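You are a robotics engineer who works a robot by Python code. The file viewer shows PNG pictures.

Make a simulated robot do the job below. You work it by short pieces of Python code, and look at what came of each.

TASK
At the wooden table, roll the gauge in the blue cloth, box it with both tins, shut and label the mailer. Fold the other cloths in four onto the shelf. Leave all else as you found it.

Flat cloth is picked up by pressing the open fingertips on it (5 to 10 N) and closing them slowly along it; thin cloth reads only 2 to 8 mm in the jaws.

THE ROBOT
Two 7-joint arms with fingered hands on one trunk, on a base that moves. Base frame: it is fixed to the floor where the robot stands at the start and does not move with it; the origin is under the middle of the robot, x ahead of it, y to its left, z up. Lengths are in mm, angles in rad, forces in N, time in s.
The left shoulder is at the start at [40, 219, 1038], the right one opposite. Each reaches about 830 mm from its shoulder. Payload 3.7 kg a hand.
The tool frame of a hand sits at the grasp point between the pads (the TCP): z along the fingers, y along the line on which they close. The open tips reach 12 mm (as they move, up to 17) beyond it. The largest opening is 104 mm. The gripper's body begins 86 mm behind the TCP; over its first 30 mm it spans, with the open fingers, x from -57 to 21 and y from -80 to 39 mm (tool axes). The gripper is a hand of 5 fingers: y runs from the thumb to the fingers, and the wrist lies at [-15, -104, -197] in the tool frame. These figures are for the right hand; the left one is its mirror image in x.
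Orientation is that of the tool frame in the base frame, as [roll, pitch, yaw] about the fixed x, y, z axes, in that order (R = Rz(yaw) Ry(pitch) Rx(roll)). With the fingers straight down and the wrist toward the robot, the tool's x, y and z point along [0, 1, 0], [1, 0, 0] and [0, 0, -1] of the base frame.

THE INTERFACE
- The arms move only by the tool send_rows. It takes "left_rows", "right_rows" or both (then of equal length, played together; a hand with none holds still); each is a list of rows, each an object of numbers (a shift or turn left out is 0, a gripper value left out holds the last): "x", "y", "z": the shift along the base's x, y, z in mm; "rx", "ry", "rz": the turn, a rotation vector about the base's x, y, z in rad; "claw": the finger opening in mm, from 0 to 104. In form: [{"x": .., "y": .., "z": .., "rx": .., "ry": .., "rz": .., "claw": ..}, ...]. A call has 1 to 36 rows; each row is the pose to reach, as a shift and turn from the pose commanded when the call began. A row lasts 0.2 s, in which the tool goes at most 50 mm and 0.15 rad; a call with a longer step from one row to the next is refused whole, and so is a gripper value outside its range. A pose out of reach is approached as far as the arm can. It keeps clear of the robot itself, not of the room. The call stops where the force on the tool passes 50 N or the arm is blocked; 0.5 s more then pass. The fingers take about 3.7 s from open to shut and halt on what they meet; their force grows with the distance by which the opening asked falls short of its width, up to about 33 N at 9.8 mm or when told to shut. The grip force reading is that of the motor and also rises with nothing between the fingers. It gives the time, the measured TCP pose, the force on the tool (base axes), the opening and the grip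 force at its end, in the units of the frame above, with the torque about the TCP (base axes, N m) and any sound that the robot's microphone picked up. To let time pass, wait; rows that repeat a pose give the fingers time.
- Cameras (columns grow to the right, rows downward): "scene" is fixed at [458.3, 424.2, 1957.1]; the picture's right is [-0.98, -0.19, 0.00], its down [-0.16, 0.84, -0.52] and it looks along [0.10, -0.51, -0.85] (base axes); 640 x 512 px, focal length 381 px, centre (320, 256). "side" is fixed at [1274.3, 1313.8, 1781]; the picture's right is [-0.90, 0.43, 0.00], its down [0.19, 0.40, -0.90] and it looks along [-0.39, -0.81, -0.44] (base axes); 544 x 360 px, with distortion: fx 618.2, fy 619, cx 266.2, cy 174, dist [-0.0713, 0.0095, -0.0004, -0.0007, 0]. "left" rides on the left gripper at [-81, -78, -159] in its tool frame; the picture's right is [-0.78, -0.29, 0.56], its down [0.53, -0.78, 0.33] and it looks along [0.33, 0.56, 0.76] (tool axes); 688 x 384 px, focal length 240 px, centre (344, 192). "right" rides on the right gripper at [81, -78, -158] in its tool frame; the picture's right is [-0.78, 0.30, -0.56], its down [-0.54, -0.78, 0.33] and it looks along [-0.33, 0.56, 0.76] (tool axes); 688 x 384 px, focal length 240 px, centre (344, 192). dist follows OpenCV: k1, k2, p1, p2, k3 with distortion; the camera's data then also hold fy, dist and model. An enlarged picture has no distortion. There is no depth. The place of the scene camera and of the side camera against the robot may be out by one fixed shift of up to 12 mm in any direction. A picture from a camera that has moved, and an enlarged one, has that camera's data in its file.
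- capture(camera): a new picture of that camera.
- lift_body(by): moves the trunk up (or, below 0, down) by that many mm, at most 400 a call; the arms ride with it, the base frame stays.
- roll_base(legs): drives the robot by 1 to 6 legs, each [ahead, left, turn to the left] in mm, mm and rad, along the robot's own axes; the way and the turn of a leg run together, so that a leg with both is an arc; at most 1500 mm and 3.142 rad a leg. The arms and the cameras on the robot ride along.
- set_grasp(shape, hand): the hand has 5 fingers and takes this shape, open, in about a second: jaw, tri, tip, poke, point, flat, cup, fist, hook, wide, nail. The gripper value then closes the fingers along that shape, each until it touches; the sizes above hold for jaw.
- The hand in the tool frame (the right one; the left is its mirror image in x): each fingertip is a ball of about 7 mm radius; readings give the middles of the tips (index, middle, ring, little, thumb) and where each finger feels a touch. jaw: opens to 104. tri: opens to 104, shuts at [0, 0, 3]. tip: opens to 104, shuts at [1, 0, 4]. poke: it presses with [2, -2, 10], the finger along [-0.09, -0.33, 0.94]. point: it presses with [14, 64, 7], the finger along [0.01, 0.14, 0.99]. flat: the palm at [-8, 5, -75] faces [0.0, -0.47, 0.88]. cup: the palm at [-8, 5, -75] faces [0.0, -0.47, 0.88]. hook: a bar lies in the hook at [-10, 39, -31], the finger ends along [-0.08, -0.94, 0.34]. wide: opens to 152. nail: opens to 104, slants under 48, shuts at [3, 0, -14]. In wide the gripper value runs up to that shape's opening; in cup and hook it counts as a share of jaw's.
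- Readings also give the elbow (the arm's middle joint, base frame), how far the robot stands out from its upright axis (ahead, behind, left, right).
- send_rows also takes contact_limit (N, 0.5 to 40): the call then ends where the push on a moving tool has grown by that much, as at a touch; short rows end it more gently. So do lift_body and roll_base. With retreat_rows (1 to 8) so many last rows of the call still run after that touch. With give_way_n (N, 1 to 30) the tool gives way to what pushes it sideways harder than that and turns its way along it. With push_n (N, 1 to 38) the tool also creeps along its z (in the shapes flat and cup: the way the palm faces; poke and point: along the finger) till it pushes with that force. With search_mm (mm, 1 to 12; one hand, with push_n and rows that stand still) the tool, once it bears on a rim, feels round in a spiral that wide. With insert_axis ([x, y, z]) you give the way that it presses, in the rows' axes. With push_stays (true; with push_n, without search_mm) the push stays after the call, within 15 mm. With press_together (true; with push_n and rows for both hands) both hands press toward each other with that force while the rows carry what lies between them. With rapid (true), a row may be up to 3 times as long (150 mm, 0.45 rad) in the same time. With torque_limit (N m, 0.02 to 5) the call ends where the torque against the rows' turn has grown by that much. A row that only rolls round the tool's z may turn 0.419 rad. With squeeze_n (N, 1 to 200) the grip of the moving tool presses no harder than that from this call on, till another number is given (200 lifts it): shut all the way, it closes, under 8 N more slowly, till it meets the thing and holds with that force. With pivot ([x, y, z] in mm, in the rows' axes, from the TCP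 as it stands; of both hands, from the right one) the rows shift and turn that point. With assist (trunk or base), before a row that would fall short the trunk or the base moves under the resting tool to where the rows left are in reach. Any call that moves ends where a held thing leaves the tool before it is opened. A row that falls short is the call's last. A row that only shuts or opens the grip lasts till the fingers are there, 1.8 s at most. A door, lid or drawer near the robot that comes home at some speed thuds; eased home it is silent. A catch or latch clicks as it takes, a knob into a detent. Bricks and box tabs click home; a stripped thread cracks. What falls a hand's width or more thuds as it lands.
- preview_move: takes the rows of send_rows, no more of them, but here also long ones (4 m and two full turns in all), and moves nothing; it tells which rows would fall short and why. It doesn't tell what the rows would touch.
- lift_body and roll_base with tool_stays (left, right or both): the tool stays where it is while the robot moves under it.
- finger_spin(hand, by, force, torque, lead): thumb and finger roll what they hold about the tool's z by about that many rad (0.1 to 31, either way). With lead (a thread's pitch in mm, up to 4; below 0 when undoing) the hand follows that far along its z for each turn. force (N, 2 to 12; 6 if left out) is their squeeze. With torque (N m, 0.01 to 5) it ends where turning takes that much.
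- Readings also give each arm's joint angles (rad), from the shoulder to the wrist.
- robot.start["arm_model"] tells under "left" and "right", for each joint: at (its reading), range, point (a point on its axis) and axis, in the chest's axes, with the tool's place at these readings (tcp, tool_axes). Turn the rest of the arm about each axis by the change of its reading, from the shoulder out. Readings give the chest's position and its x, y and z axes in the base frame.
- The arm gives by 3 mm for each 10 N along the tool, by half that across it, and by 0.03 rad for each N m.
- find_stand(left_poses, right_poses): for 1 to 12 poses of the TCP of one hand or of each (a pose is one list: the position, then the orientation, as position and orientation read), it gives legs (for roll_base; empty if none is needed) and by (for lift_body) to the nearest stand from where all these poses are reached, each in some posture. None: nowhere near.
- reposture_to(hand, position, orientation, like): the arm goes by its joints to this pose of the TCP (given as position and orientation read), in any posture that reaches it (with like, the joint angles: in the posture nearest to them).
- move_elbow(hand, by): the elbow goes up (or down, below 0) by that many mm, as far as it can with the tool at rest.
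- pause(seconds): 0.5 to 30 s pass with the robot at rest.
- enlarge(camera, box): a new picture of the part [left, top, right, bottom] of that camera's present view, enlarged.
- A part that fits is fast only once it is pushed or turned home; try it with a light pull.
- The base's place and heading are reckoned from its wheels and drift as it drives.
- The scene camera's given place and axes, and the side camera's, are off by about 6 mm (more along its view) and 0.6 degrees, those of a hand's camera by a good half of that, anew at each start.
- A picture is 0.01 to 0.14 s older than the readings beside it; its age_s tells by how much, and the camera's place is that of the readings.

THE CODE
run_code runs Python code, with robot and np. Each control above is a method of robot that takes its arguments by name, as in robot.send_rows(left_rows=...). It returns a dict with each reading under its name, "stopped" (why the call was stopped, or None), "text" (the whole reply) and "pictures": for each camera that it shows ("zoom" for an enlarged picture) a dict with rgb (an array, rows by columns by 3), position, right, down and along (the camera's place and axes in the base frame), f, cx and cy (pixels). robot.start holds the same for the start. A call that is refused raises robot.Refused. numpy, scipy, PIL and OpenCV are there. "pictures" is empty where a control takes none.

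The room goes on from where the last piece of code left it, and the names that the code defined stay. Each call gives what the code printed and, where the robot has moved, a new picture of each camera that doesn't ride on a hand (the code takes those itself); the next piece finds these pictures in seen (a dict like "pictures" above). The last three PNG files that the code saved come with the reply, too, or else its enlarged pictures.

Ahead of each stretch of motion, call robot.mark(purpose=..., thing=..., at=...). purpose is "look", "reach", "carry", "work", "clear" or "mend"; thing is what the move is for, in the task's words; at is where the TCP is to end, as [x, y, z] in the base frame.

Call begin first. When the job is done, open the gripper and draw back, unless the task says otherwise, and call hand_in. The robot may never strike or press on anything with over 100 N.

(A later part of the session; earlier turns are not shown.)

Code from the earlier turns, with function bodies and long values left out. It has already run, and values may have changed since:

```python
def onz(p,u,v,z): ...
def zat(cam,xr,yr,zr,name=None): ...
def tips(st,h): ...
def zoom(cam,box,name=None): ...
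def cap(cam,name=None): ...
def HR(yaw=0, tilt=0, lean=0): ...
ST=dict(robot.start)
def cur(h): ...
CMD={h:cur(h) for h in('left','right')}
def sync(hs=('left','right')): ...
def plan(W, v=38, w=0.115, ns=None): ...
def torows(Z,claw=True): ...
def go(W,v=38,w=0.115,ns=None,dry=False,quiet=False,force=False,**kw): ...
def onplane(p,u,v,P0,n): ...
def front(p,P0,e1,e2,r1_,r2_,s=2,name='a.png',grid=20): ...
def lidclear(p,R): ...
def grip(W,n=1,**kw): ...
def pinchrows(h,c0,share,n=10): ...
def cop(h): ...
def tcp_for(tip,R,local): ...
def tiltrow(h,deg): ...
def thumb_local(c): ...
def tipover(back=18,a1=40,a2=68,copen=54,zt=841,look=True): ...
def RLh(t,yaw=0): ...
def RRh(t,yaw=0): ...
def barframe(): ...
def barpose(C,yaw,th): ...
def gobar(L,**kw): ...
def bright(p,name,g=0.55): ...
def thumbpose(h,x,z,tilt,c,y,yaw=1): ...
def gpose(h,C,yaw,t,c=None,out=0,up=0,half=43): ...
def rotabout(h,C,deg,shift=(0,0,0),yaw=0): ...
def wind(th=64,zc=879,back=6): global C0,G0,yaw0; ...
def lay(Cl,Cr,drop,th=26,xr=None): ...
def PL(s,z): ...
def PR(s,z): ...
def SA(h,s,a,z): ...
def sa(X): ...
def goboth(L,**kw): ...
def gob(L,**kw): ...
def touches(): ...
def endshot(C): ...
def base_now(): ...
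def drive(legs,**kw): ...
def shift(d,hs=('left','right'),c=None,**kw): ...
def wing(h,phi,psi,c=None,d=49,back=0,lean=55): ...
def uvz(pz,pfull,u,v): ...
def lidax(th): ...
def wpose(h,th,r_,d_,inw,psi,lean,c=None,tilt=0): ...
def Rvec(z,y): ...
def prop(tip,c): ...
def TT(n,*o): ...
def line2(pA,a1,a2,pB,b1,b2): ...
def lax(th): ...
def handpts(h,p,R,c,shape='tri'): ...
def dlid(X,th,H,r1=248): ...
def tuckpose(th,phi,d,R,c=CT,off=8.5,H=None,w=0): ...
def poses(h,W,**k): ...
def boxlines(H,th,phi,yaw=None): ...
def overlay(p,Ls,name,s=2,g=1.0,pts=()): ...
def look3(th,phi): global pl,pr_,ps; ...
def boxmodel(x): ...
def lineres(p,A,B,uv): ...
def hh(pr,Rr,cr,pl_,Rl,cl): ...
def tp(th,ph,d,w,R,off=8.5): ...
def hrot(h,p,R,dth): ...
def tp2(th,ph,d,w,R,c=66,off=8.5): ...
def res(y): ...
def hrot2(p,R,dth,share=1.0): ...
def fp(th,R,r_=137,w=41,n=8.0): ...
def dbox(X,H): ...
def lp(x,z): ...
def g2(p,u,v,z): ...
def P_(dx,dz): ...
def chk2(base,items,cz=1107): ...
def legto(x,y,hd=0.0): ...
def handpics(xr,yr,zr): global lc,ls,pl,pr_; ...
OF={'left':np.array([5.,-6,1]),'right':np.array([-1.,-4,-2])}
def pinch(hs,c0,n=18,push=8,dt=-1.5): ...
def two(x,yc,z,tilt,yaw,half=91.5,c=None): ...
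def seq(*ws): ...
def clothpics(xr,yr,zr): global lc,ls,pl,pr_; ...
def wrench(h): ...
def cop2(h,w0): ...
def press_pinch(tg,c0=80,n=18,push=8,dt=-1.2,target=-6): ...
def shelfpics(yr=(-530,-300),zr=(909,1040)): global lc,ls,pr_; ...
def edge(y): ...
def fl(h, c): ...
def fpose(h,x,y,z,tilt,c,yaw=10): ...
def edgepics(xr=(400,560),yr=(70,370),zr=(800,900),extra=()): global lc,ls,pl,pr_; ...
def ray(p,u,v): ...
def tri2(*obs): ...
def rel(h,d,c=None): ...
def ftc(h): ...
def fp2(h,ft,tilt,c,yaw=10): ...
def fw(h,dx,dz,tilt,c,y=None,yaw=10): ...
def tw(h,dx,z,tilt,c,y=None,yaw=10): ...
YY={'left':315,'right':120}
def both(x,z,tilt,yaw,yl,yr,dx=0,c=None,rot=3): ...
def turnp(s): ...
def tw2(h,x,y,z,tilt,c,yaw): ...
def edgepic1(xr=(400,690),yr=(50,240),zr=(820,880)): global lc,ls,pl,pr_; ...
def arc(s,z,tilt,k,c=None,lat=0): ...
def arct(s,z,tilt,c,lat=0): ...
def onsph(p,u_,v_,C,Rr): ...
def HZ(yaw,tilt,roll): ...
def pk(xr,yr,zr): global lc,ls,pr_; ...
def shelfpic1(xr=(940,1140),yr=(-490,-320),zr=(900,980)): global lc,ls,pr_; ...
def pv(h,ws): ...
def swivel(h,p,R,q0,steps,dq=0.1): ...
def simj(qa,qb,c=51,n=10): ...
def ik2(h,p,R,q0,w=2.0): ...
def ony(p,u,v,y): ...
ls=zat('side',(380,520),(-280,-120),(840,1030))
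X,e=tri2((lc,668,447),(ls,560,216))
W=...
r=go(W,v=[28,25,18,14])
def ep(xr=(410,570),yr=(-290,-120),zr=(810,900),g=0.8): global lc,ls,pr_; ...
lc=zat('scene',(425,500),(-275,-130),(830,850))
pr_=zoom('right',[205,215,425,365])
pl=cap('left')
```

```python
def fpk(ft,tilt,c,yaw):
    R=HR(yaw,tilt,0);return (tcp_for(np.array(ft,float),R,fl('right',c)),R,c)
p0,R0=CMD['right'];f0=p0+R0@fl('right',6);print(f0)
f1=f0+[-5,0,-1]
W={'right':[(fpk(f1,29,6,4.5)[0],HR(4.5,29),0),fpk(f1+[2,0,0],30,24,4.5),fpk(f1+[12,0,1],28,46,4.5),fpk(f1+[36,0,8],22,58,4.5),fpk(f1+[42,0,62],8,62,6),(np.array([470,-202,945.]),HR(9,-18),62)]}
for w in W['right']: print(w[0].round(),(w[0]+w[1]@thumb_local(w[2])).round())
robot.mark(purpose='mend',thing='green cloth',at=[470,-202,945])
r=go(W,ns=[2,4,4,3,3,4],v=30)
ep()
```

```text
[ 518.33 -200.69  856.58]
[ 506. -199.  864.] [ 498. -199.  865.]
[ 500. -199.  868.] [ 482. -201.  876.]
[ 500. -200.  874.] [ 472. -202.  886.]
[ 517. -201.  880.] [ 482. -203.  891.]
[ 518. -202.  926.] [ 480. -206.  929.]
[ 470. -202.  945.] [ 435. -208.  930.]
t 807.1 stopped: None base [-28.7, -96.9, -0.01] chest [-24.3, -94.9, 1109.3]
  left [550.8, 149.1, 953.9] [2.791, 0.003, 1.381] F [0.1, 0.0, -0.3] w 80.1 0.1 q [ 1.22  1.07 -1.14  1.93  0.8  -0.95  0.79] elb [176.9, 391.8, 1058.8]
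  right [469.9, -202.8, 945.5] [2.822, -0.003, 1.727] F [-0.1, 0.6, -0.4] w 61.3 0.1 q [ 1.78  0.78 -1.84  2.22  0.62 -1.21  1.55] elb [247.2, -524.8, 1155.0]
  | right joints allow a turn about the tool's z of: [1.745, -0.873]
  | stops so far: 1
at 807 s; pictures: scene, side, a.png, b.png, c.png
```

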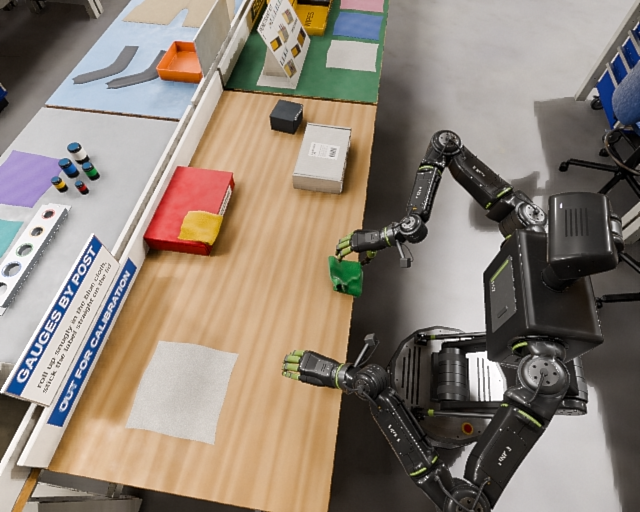

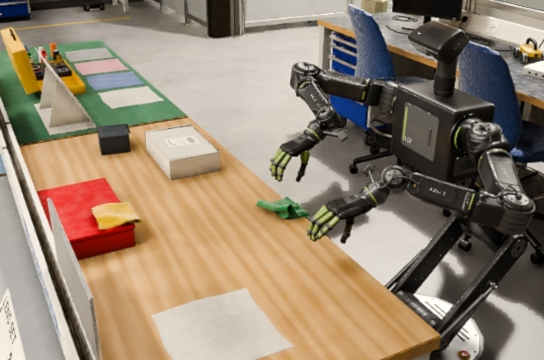

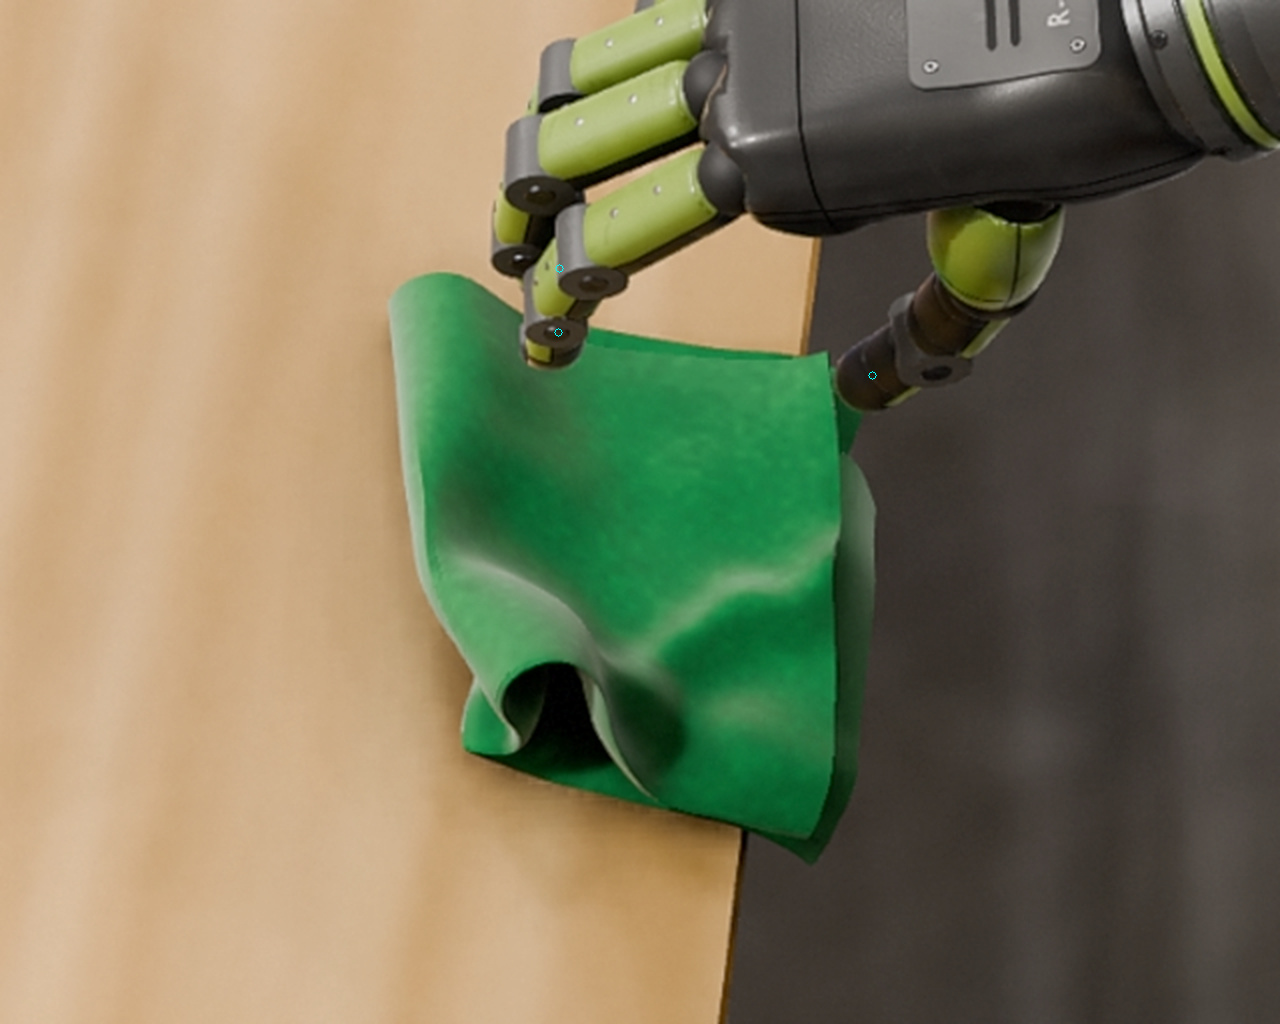

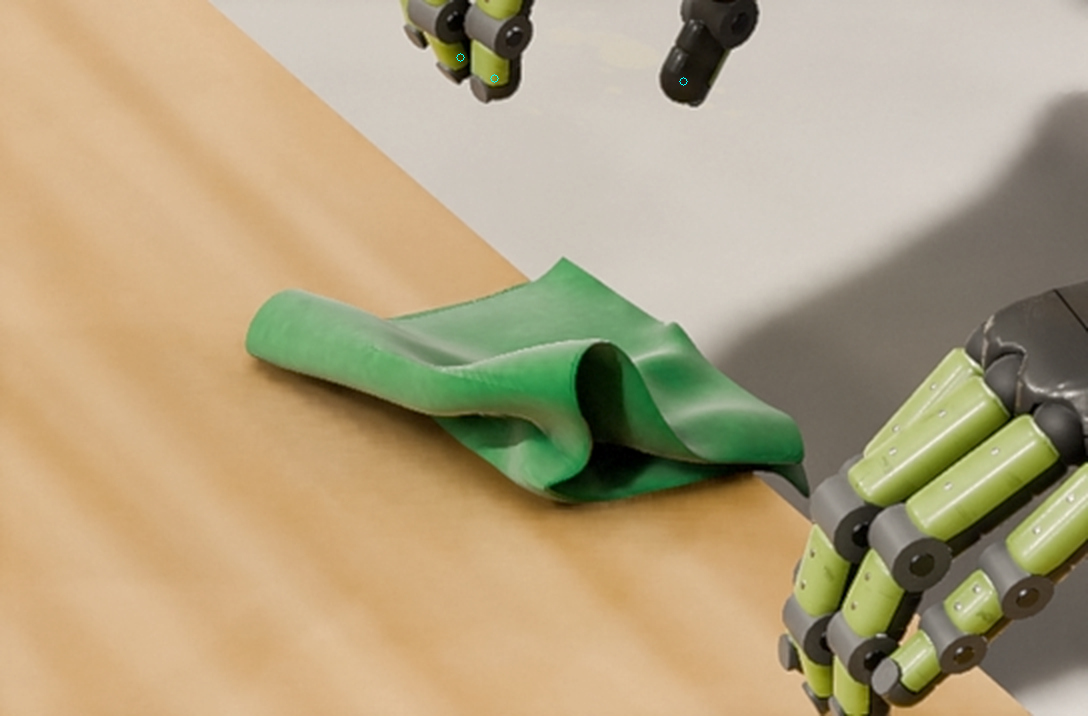

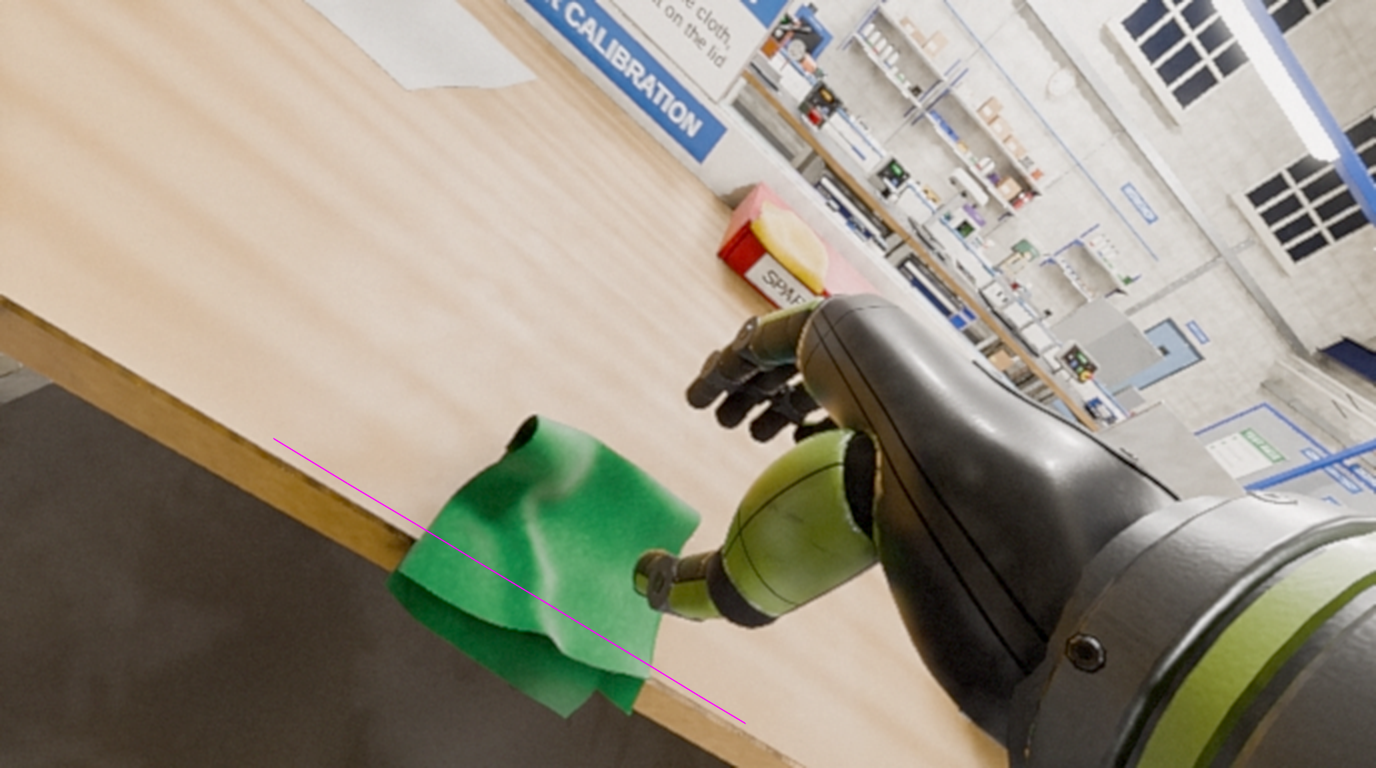

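```python
import copy
def shiftcam(p,d):
    q=dict(p);q['position']=np.array(p['position'])-np.array(d);return q
for nm,a,b,c in[('short L',(808,838),(803,462),(400,570)),('short M',(838,540),(675,322),(548,635)),('short R',(828,352),(563,258),(650,680)),('long L',(815,863),(808,497),(388,590))]:
    X,e=tri2((lc,*a),(ls,*b));Y,e2=tri2((lc,*a),(shiftcam(pr_,OF['right']),*c));print(nm,X.round(),e,'over',round(edge(X[1])-X[0]),'| hand',Y.round(),e2)
Y,e2=tri2((lc,876,512),(shiftcam(pr_,OF['right']),568,717));print('long inner',Y.round(),e2)
for u,v in[(0,295),(240,437),(412,541),(648,681),(780,755)]:
    X=onz(shiftcam(pr_,OF['right']),u/2,v/2,840);print(X.round(1),round(X[0]-edge(X[1]),1))
```

```text
short L [ 438. -132.  841.] [0.0, 0.0] over 16 | hand [ 438. -135.  834.] [0.4, 0.4]
short M [ 442. -207.  852.] [0.4, 0.4] over 15 | hand [ 441. -205.  852.] [2.1, 2.1]
short R [ 452. -261.  850.] [0.0, 0.0] over 7 | hand [ 452. -264.  844.] [0.4, 0.4]
long L [ 436. -132.  828.] [0.3, 0.3] over 19 | hand [ 435. -137.  818.] [0.5, 0.5]
long inner [ 433. -246.  802.] [0.7, 0.7]
[441.5  36.7 840. ] -6.7
[445.  -52.5 840. ] -6.5
[ 447.3 -131.1  840. ] -7.0
[ 452.3 -264.7  840. ] -6.9
[ 457.7 -357.4  840. ] -4.8
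at 807 s; pictures: none, as the robot has not moved
```

```python
print(tri2((lc,560,660),(ls,600,342)),tri2((lc,392,305),(ls,250,325)))
YY['right']=-197
W={'right':[tw('right',-58,868,-38,66,yaw=5),tw('right',-46,812,-54,68,yaw=5),tw('right',-30,801,-56,68,yaw=5),tw('right',-13,803,-56,68,yaw=5)]}
for w in W['right']: print(w[0].round(),(w[0]+w[1]@fl('right',w[2])-OF['right']).round())
robot.mark(purpose='mend',thing='green cloth',at=[float(x) for x in W['right'][-1][0].round()])
r=go(W,v=[30,24,12,8])
ep(xr=(400,560),zr=(790,900))
```

```text
(array([ 501.66, -141.46,  890.59]), [0.0, 0.0]) (array([ 560.83, -251.13,  855.37]), [1.3, 1.3])
[ 422. -196.  892.] [ 463. -192.  917.]
[ 426. -197.  844.] [ 460. -193.  878.]
[ 440. -197.  834.] [ 473. -194.  869.]
[ 457. -197.  836.] [ 490. -194.  871.]
t 809.7 stopped: None base [-28.7, -96.9, -0.01] chest [-24.2, -94.6, 1109.2]
  left [550.9, 149.3, 953.7] [2.791, 0.003, 1.381] F [0.1, 0.1, -0.4] w 80.1 0.1 q [ 1.22  1.07 -1.14  1.93  0.8  -0.95  0.79] elb [176.9, 391.8, 1058.8]
  right [457.7, -197.5, 835.8] [2.168, 0.0, 1.69] F [-0.2, 0.5, -0.7] w 67.2 0.1 q [ 1.16  0.67 -2.08  2.08 -0.78 -1.57  2.01] elb [247.1, -499.2, 998.1]
  | right joints allow a turn about the tool's z of: [2.443, -1.92]
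  | stops so far: 1
at 810 s; pictures: scene, side, a.png, b.png, c.png
```

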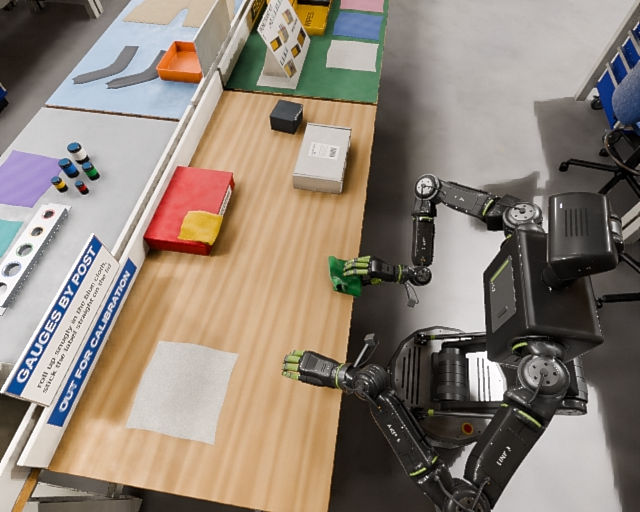

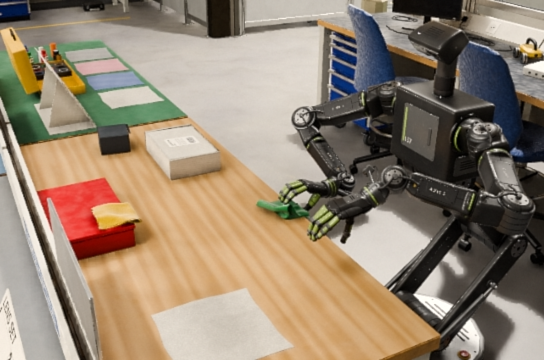

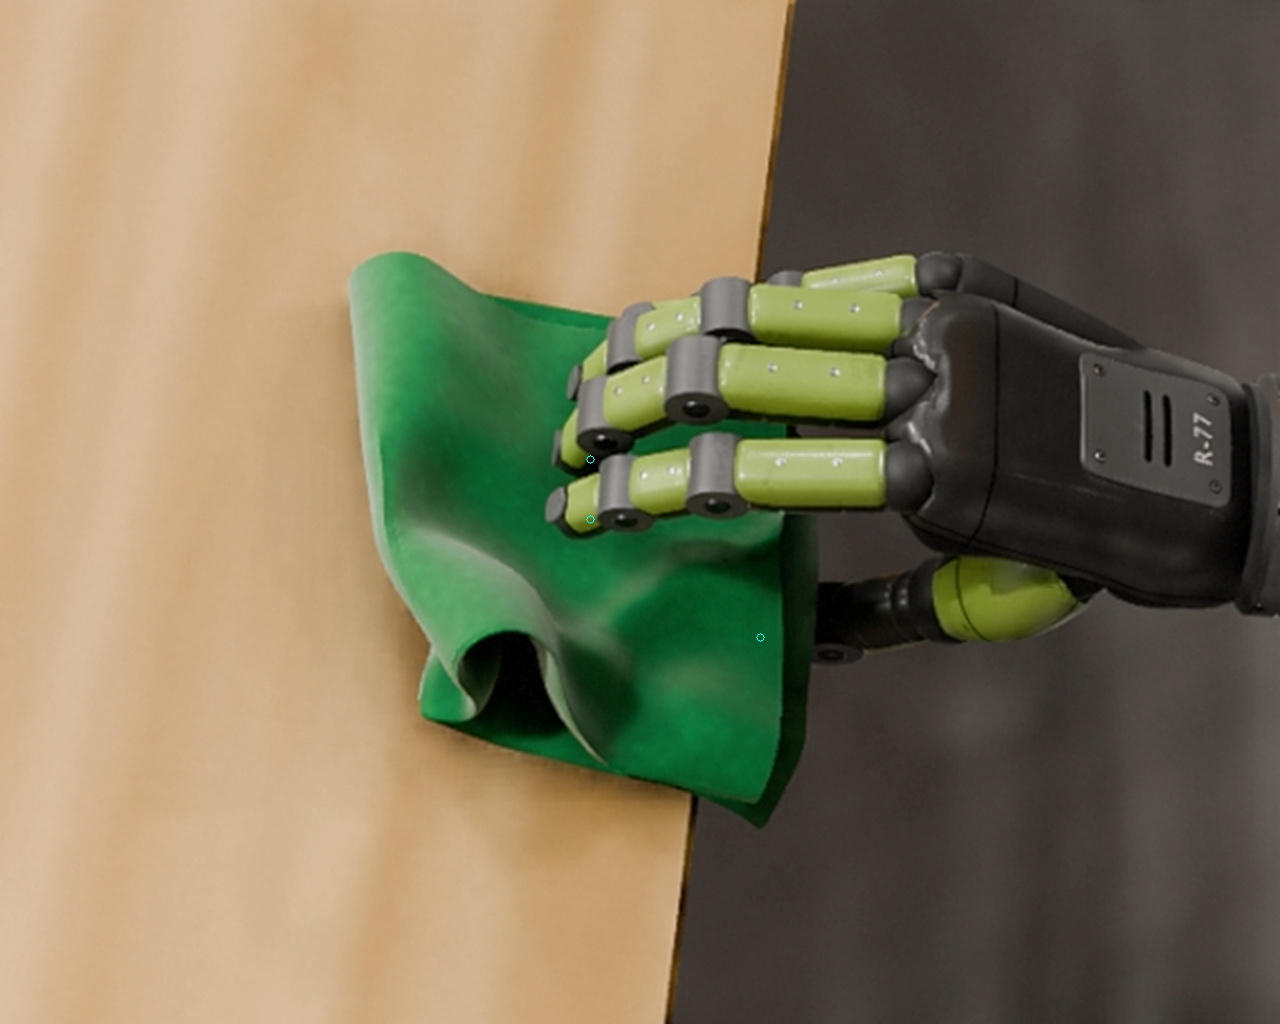

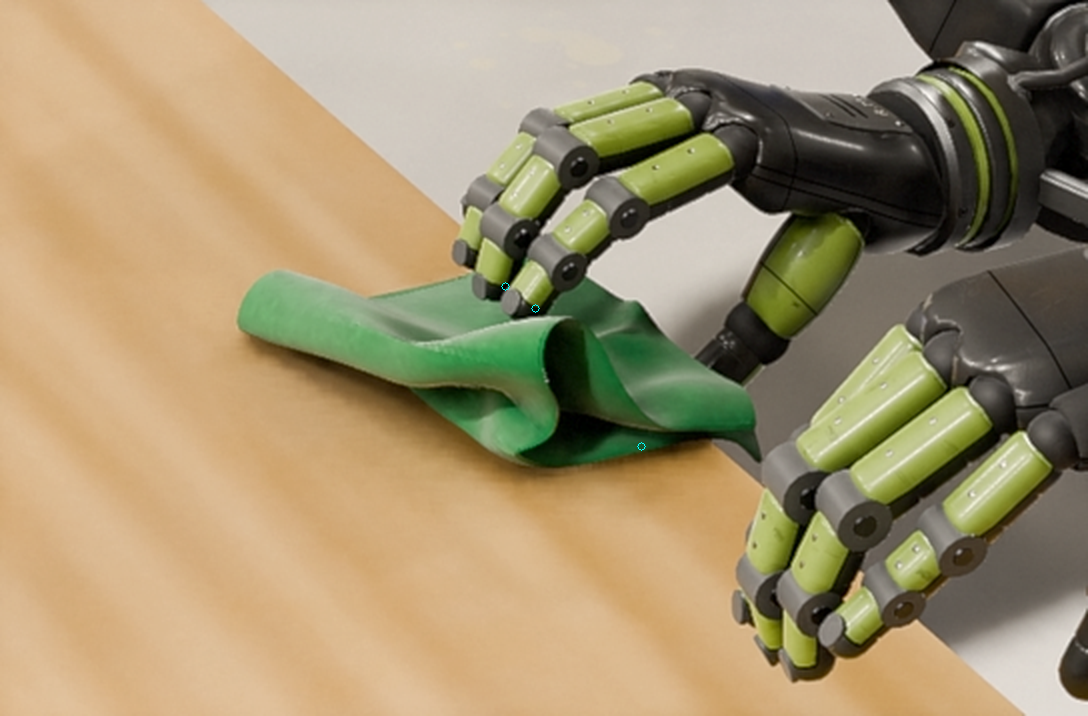

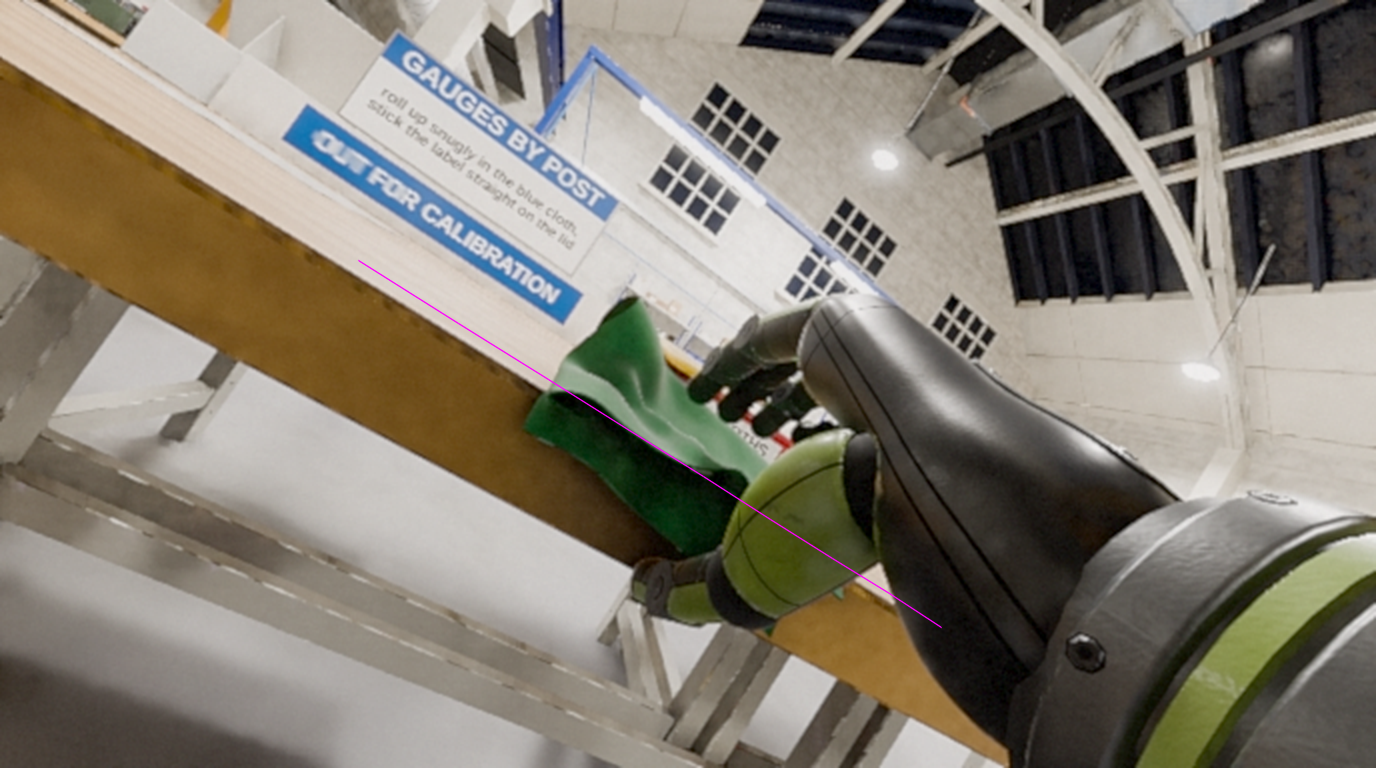

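```python
OF['right']=np.array([-9,-2.5,-4.5])
W={'right':[tw('right',-11.5,826,-55,52,yaw=5),tw('right',-11,843,-54,32,yaw=5),tw('right',-6,850,-52,14,yaw=5),tw('right',-3,853,-52,0,yaw=5),tw('right',-3,853,-52,0,yaw=5)]}
r=go(W,ns=[3,4,4,3,1],squeeze_n=14)
ep(xr=(400,560),zr=(790,900))
pr_=zoom('right',[240,130,460,320]);overlay(pr_,[],'c.png',g=0.6)
```

```text
t 814.0 stopped: None base [-28.7, -96.9, -0.01] chest [-24.1, -94.6, 1109.9]
  left [550.8, 149.4, 953.8] [2.791, 0.003, 1.381] F [0.1, 0.0, -0.4] w 80.1 0.0 q [ 1.21  1.07 -1.14  1.93  0.8  -0.95  0.8 ] elb [176.9, 391.8, 1058.8]
  right [447.1, -199.7, 856.8] [2.232, -0.003, 1.69] F [-0.2, 0.5, -0.6] w 4.5 13.9 q [ 1.22  0.71 -2.06  2.2  -0.67 -1.56  1.94] elb [245.1, -509.0, 1014.1]
  | right joints allow a turn about the tool's z of: [1.92, -1.745]
  | stops so far: 1
at 815 s; pictures: scene, side, a.png, b.png, c.png
```

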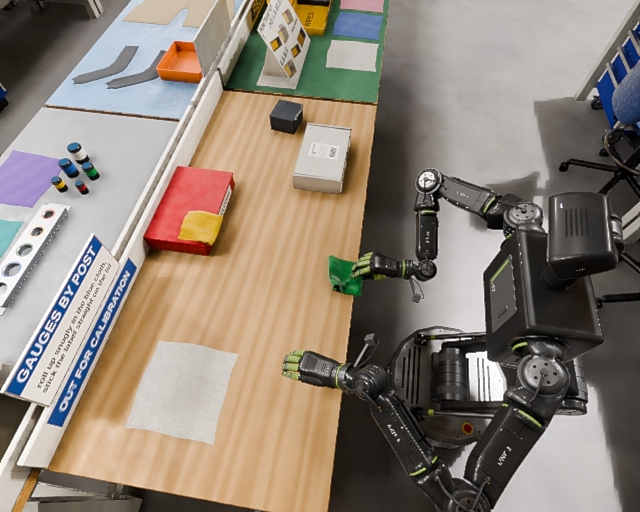

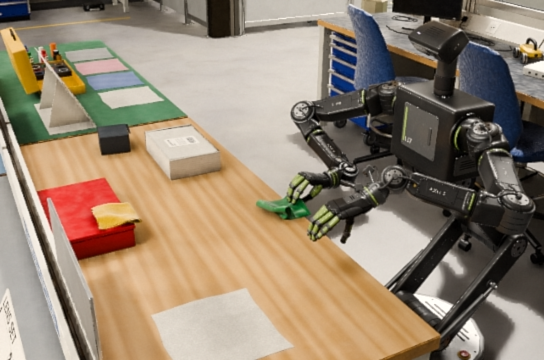

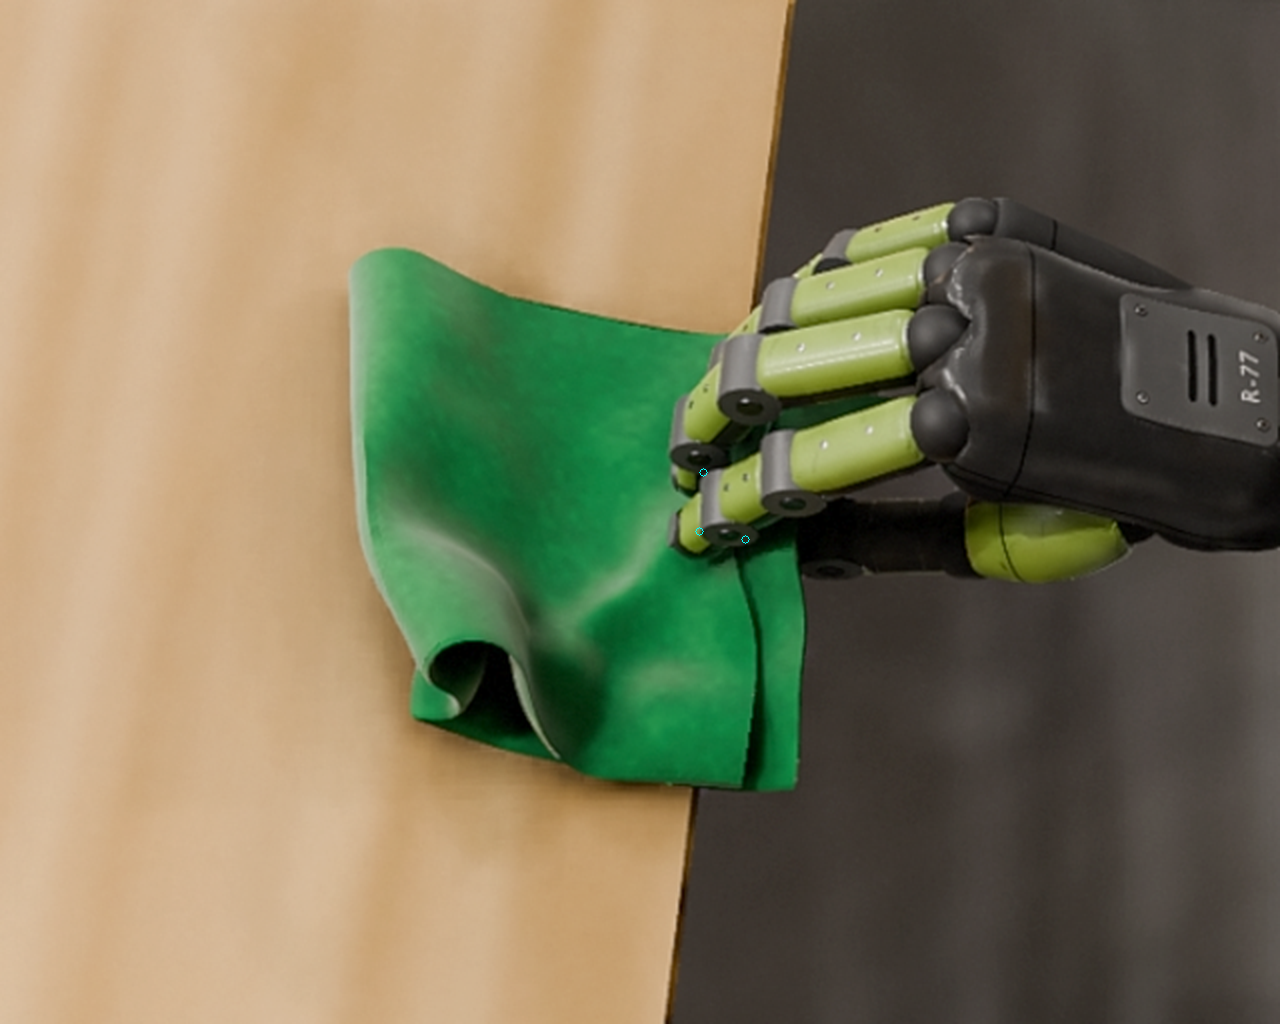

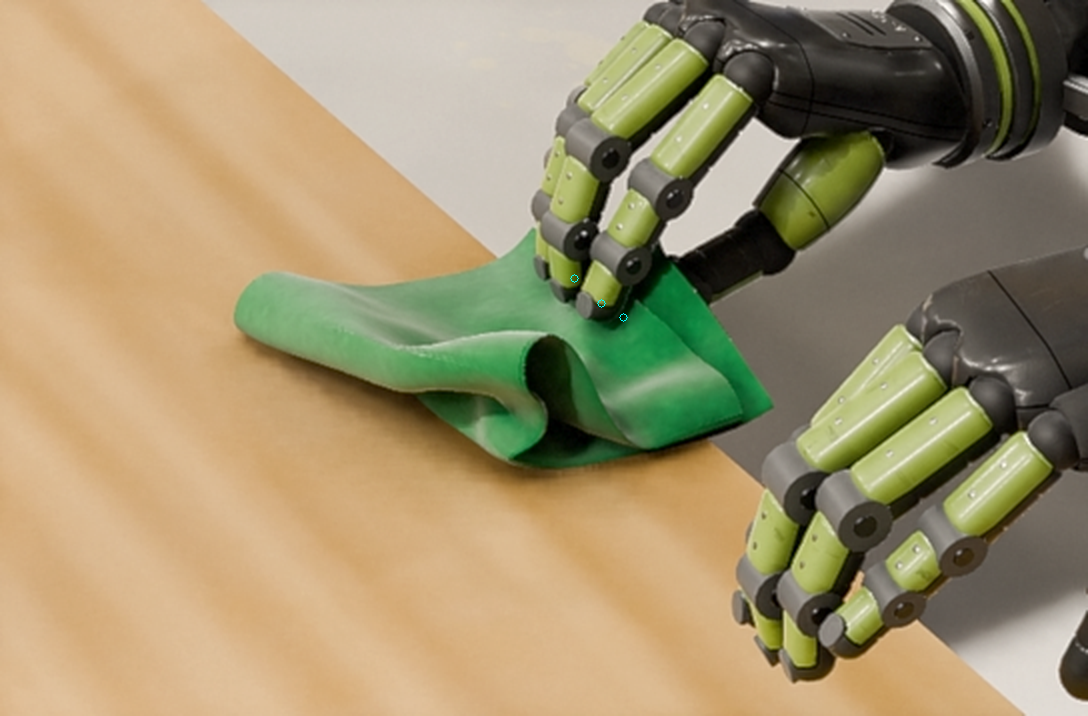

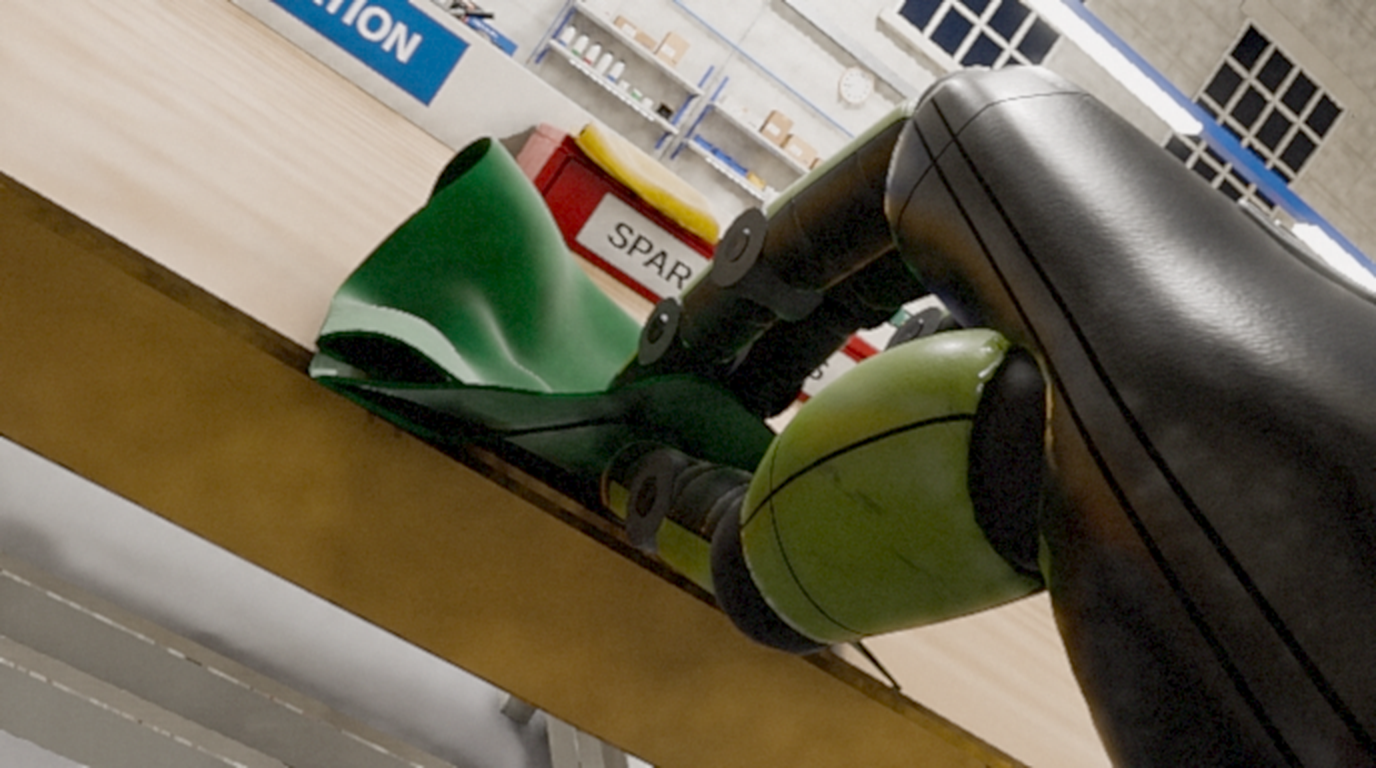

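```python
robot.mark(purpose='carry',thing='green cloth',at=[530,-215,1030])
W={'right':[(np.array([455,-200,895.]),HR(7,-46),None),(np.array([490,-205,960.]),HR(6,-36),None),(np.array([530,-215,1030.]),HR(5,-28),None)]}
r=go(W,v=[14,22,26])
pk((470,610),(-300,-130),(860,1050))
```

```text
t 818.1 stopped: None base [-28.7, -96.9, -0.01] chest [-23.8, -94.7, 1109.4]
  left [550.9, 149.3, 953.7] [2.791, 0.003, 1.381] F [0.2, -0.1, -0.3] w 80.1 0.0 q [ 1.21  1.07 -1.14  1.93  0.8  -0.95  0.8 ] elb [176.1, 393.0, 1059.1]
  right [530.0, -215.1, 1030.0] [2.653, 0.002, 1.655] F [-0.3, 0.8, -0.7] w 0.0 14.2 q [ 1.81  0.77 -1.69  2.09  0.62 -1.23  1.45] elb [247.1, -523.2, 1164.9]
  | right joints allow a turn about the tool's z of: [1.92, -0.873]
  | stops so far: 1
at 819 s; pictures: scene, side, a.png, b.png, c.png
```

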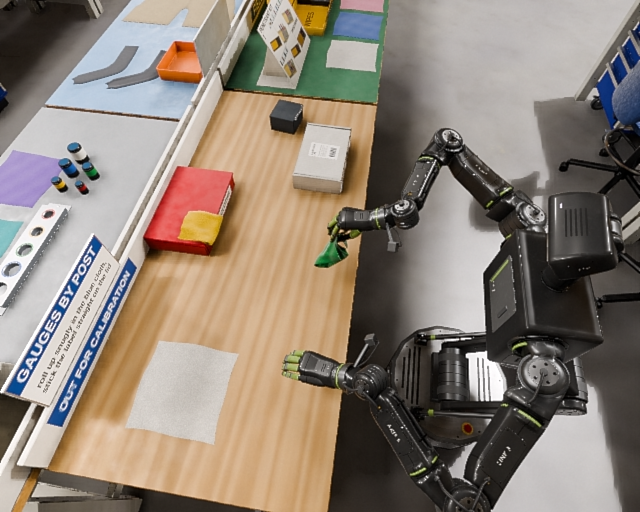

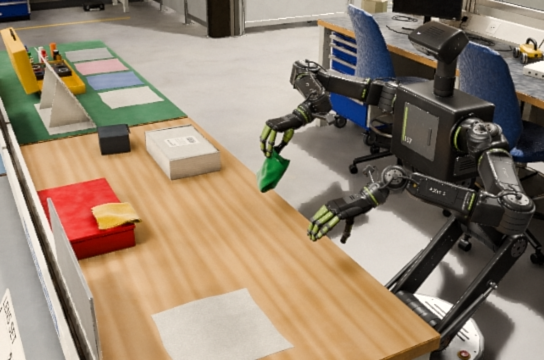

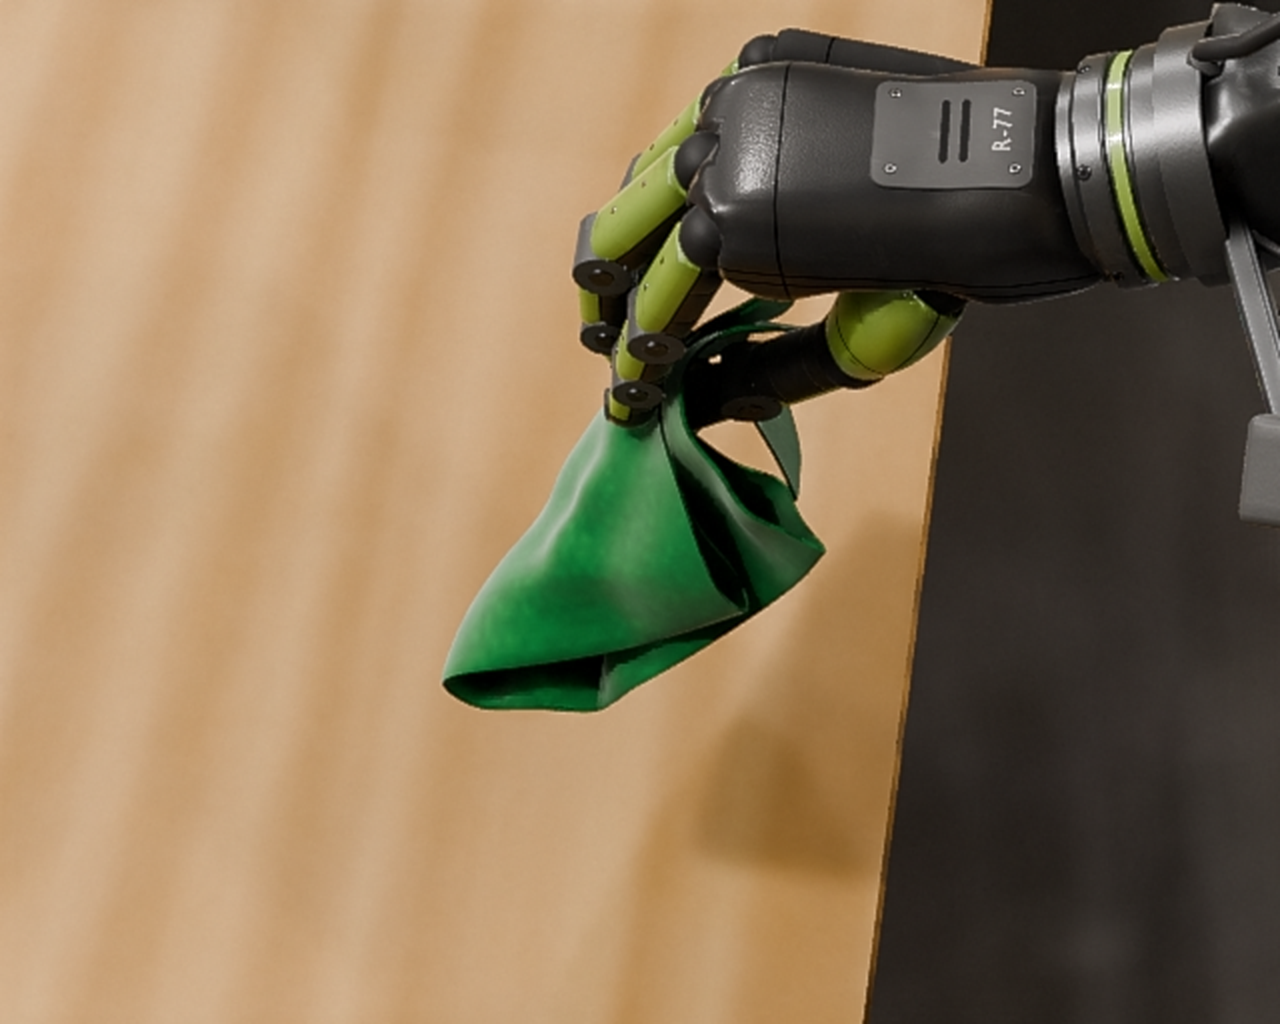

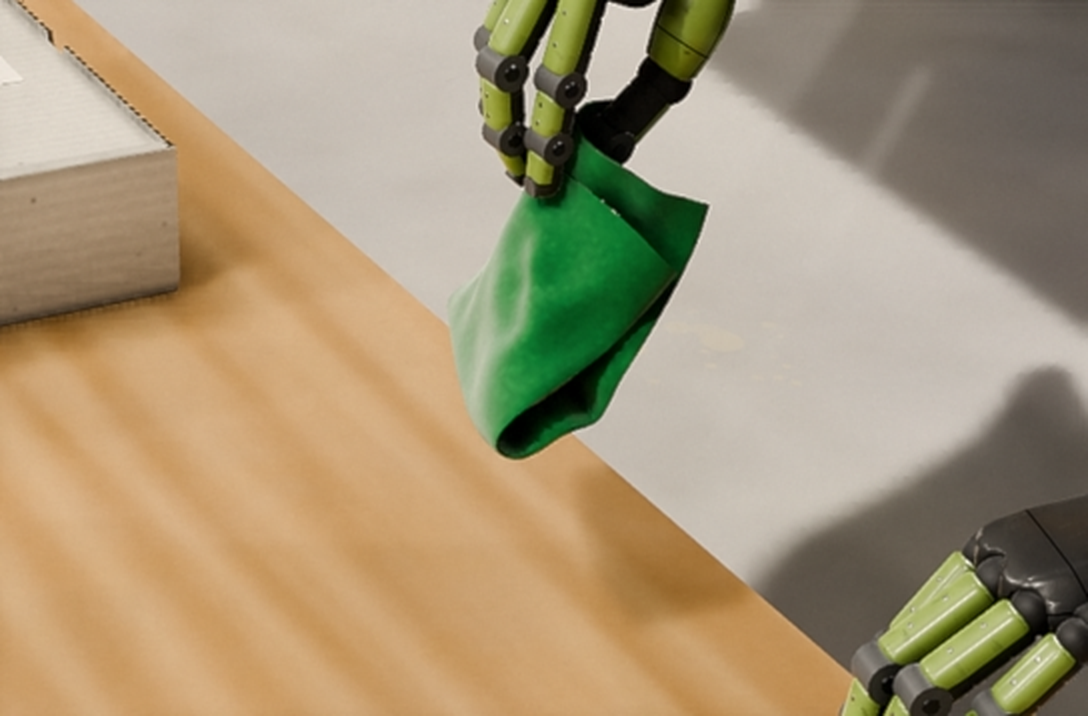

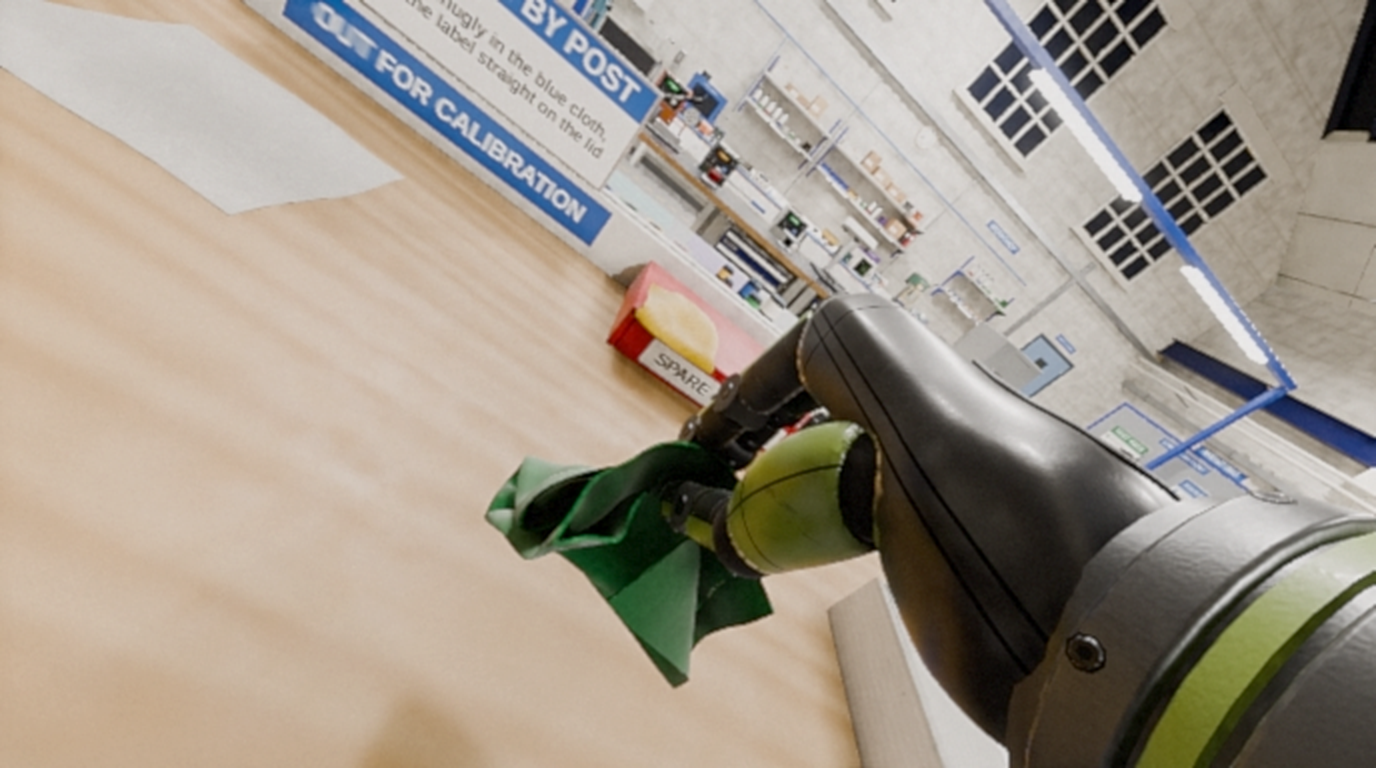

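```python
pz=zoom('right',[230,200,410,355]);overlay(pz,[],'c.png',g=0.55)
X,e=tri2((lc,797,497),(shiftcam(pr_,OF['right']),680,686));print('flap tip',X.round(),e)
for nm,a,b in[('fold2 left',(445,684),(502,450)),('long L',(824,550),(708,206)),('short L',(748,610),(675,275))]:
    X,e=tri2((lc,*a),(ls,*b));print(nm,X.round(),e)
print([ony(ls,448,303,y).round() for y in(-260,-275,-290)])
print(cur('right')[0]-OF['right'])
ls2=zat('side',(480,590),(-290,-140),(900,1040));overlay(ls2,[],'b.png',g=0.7)
lc2=zat('scene',(480,590),(-290,-140),(900,1040));overlay(lc2,[],'a.png',g=0.6)
```

```text
flap tip [ 496. -239.  973.] [14.9, 14.9]
fold2 left [ 584. -157.  946.] [1.7, 1.7]
long L [ 485. -173. 1025.] [0.0, 0.0]
short L [ 503. -165. 1001.] [0.2, 0.2]
[array([ 559., -260.,  959.]), array([ 552., -275.,  951.]), array([ 545., -290.,  944.])]
[ 539.  -212.6 1034.5]
at 821 s; pictures: c.png, b.png, a.png
```

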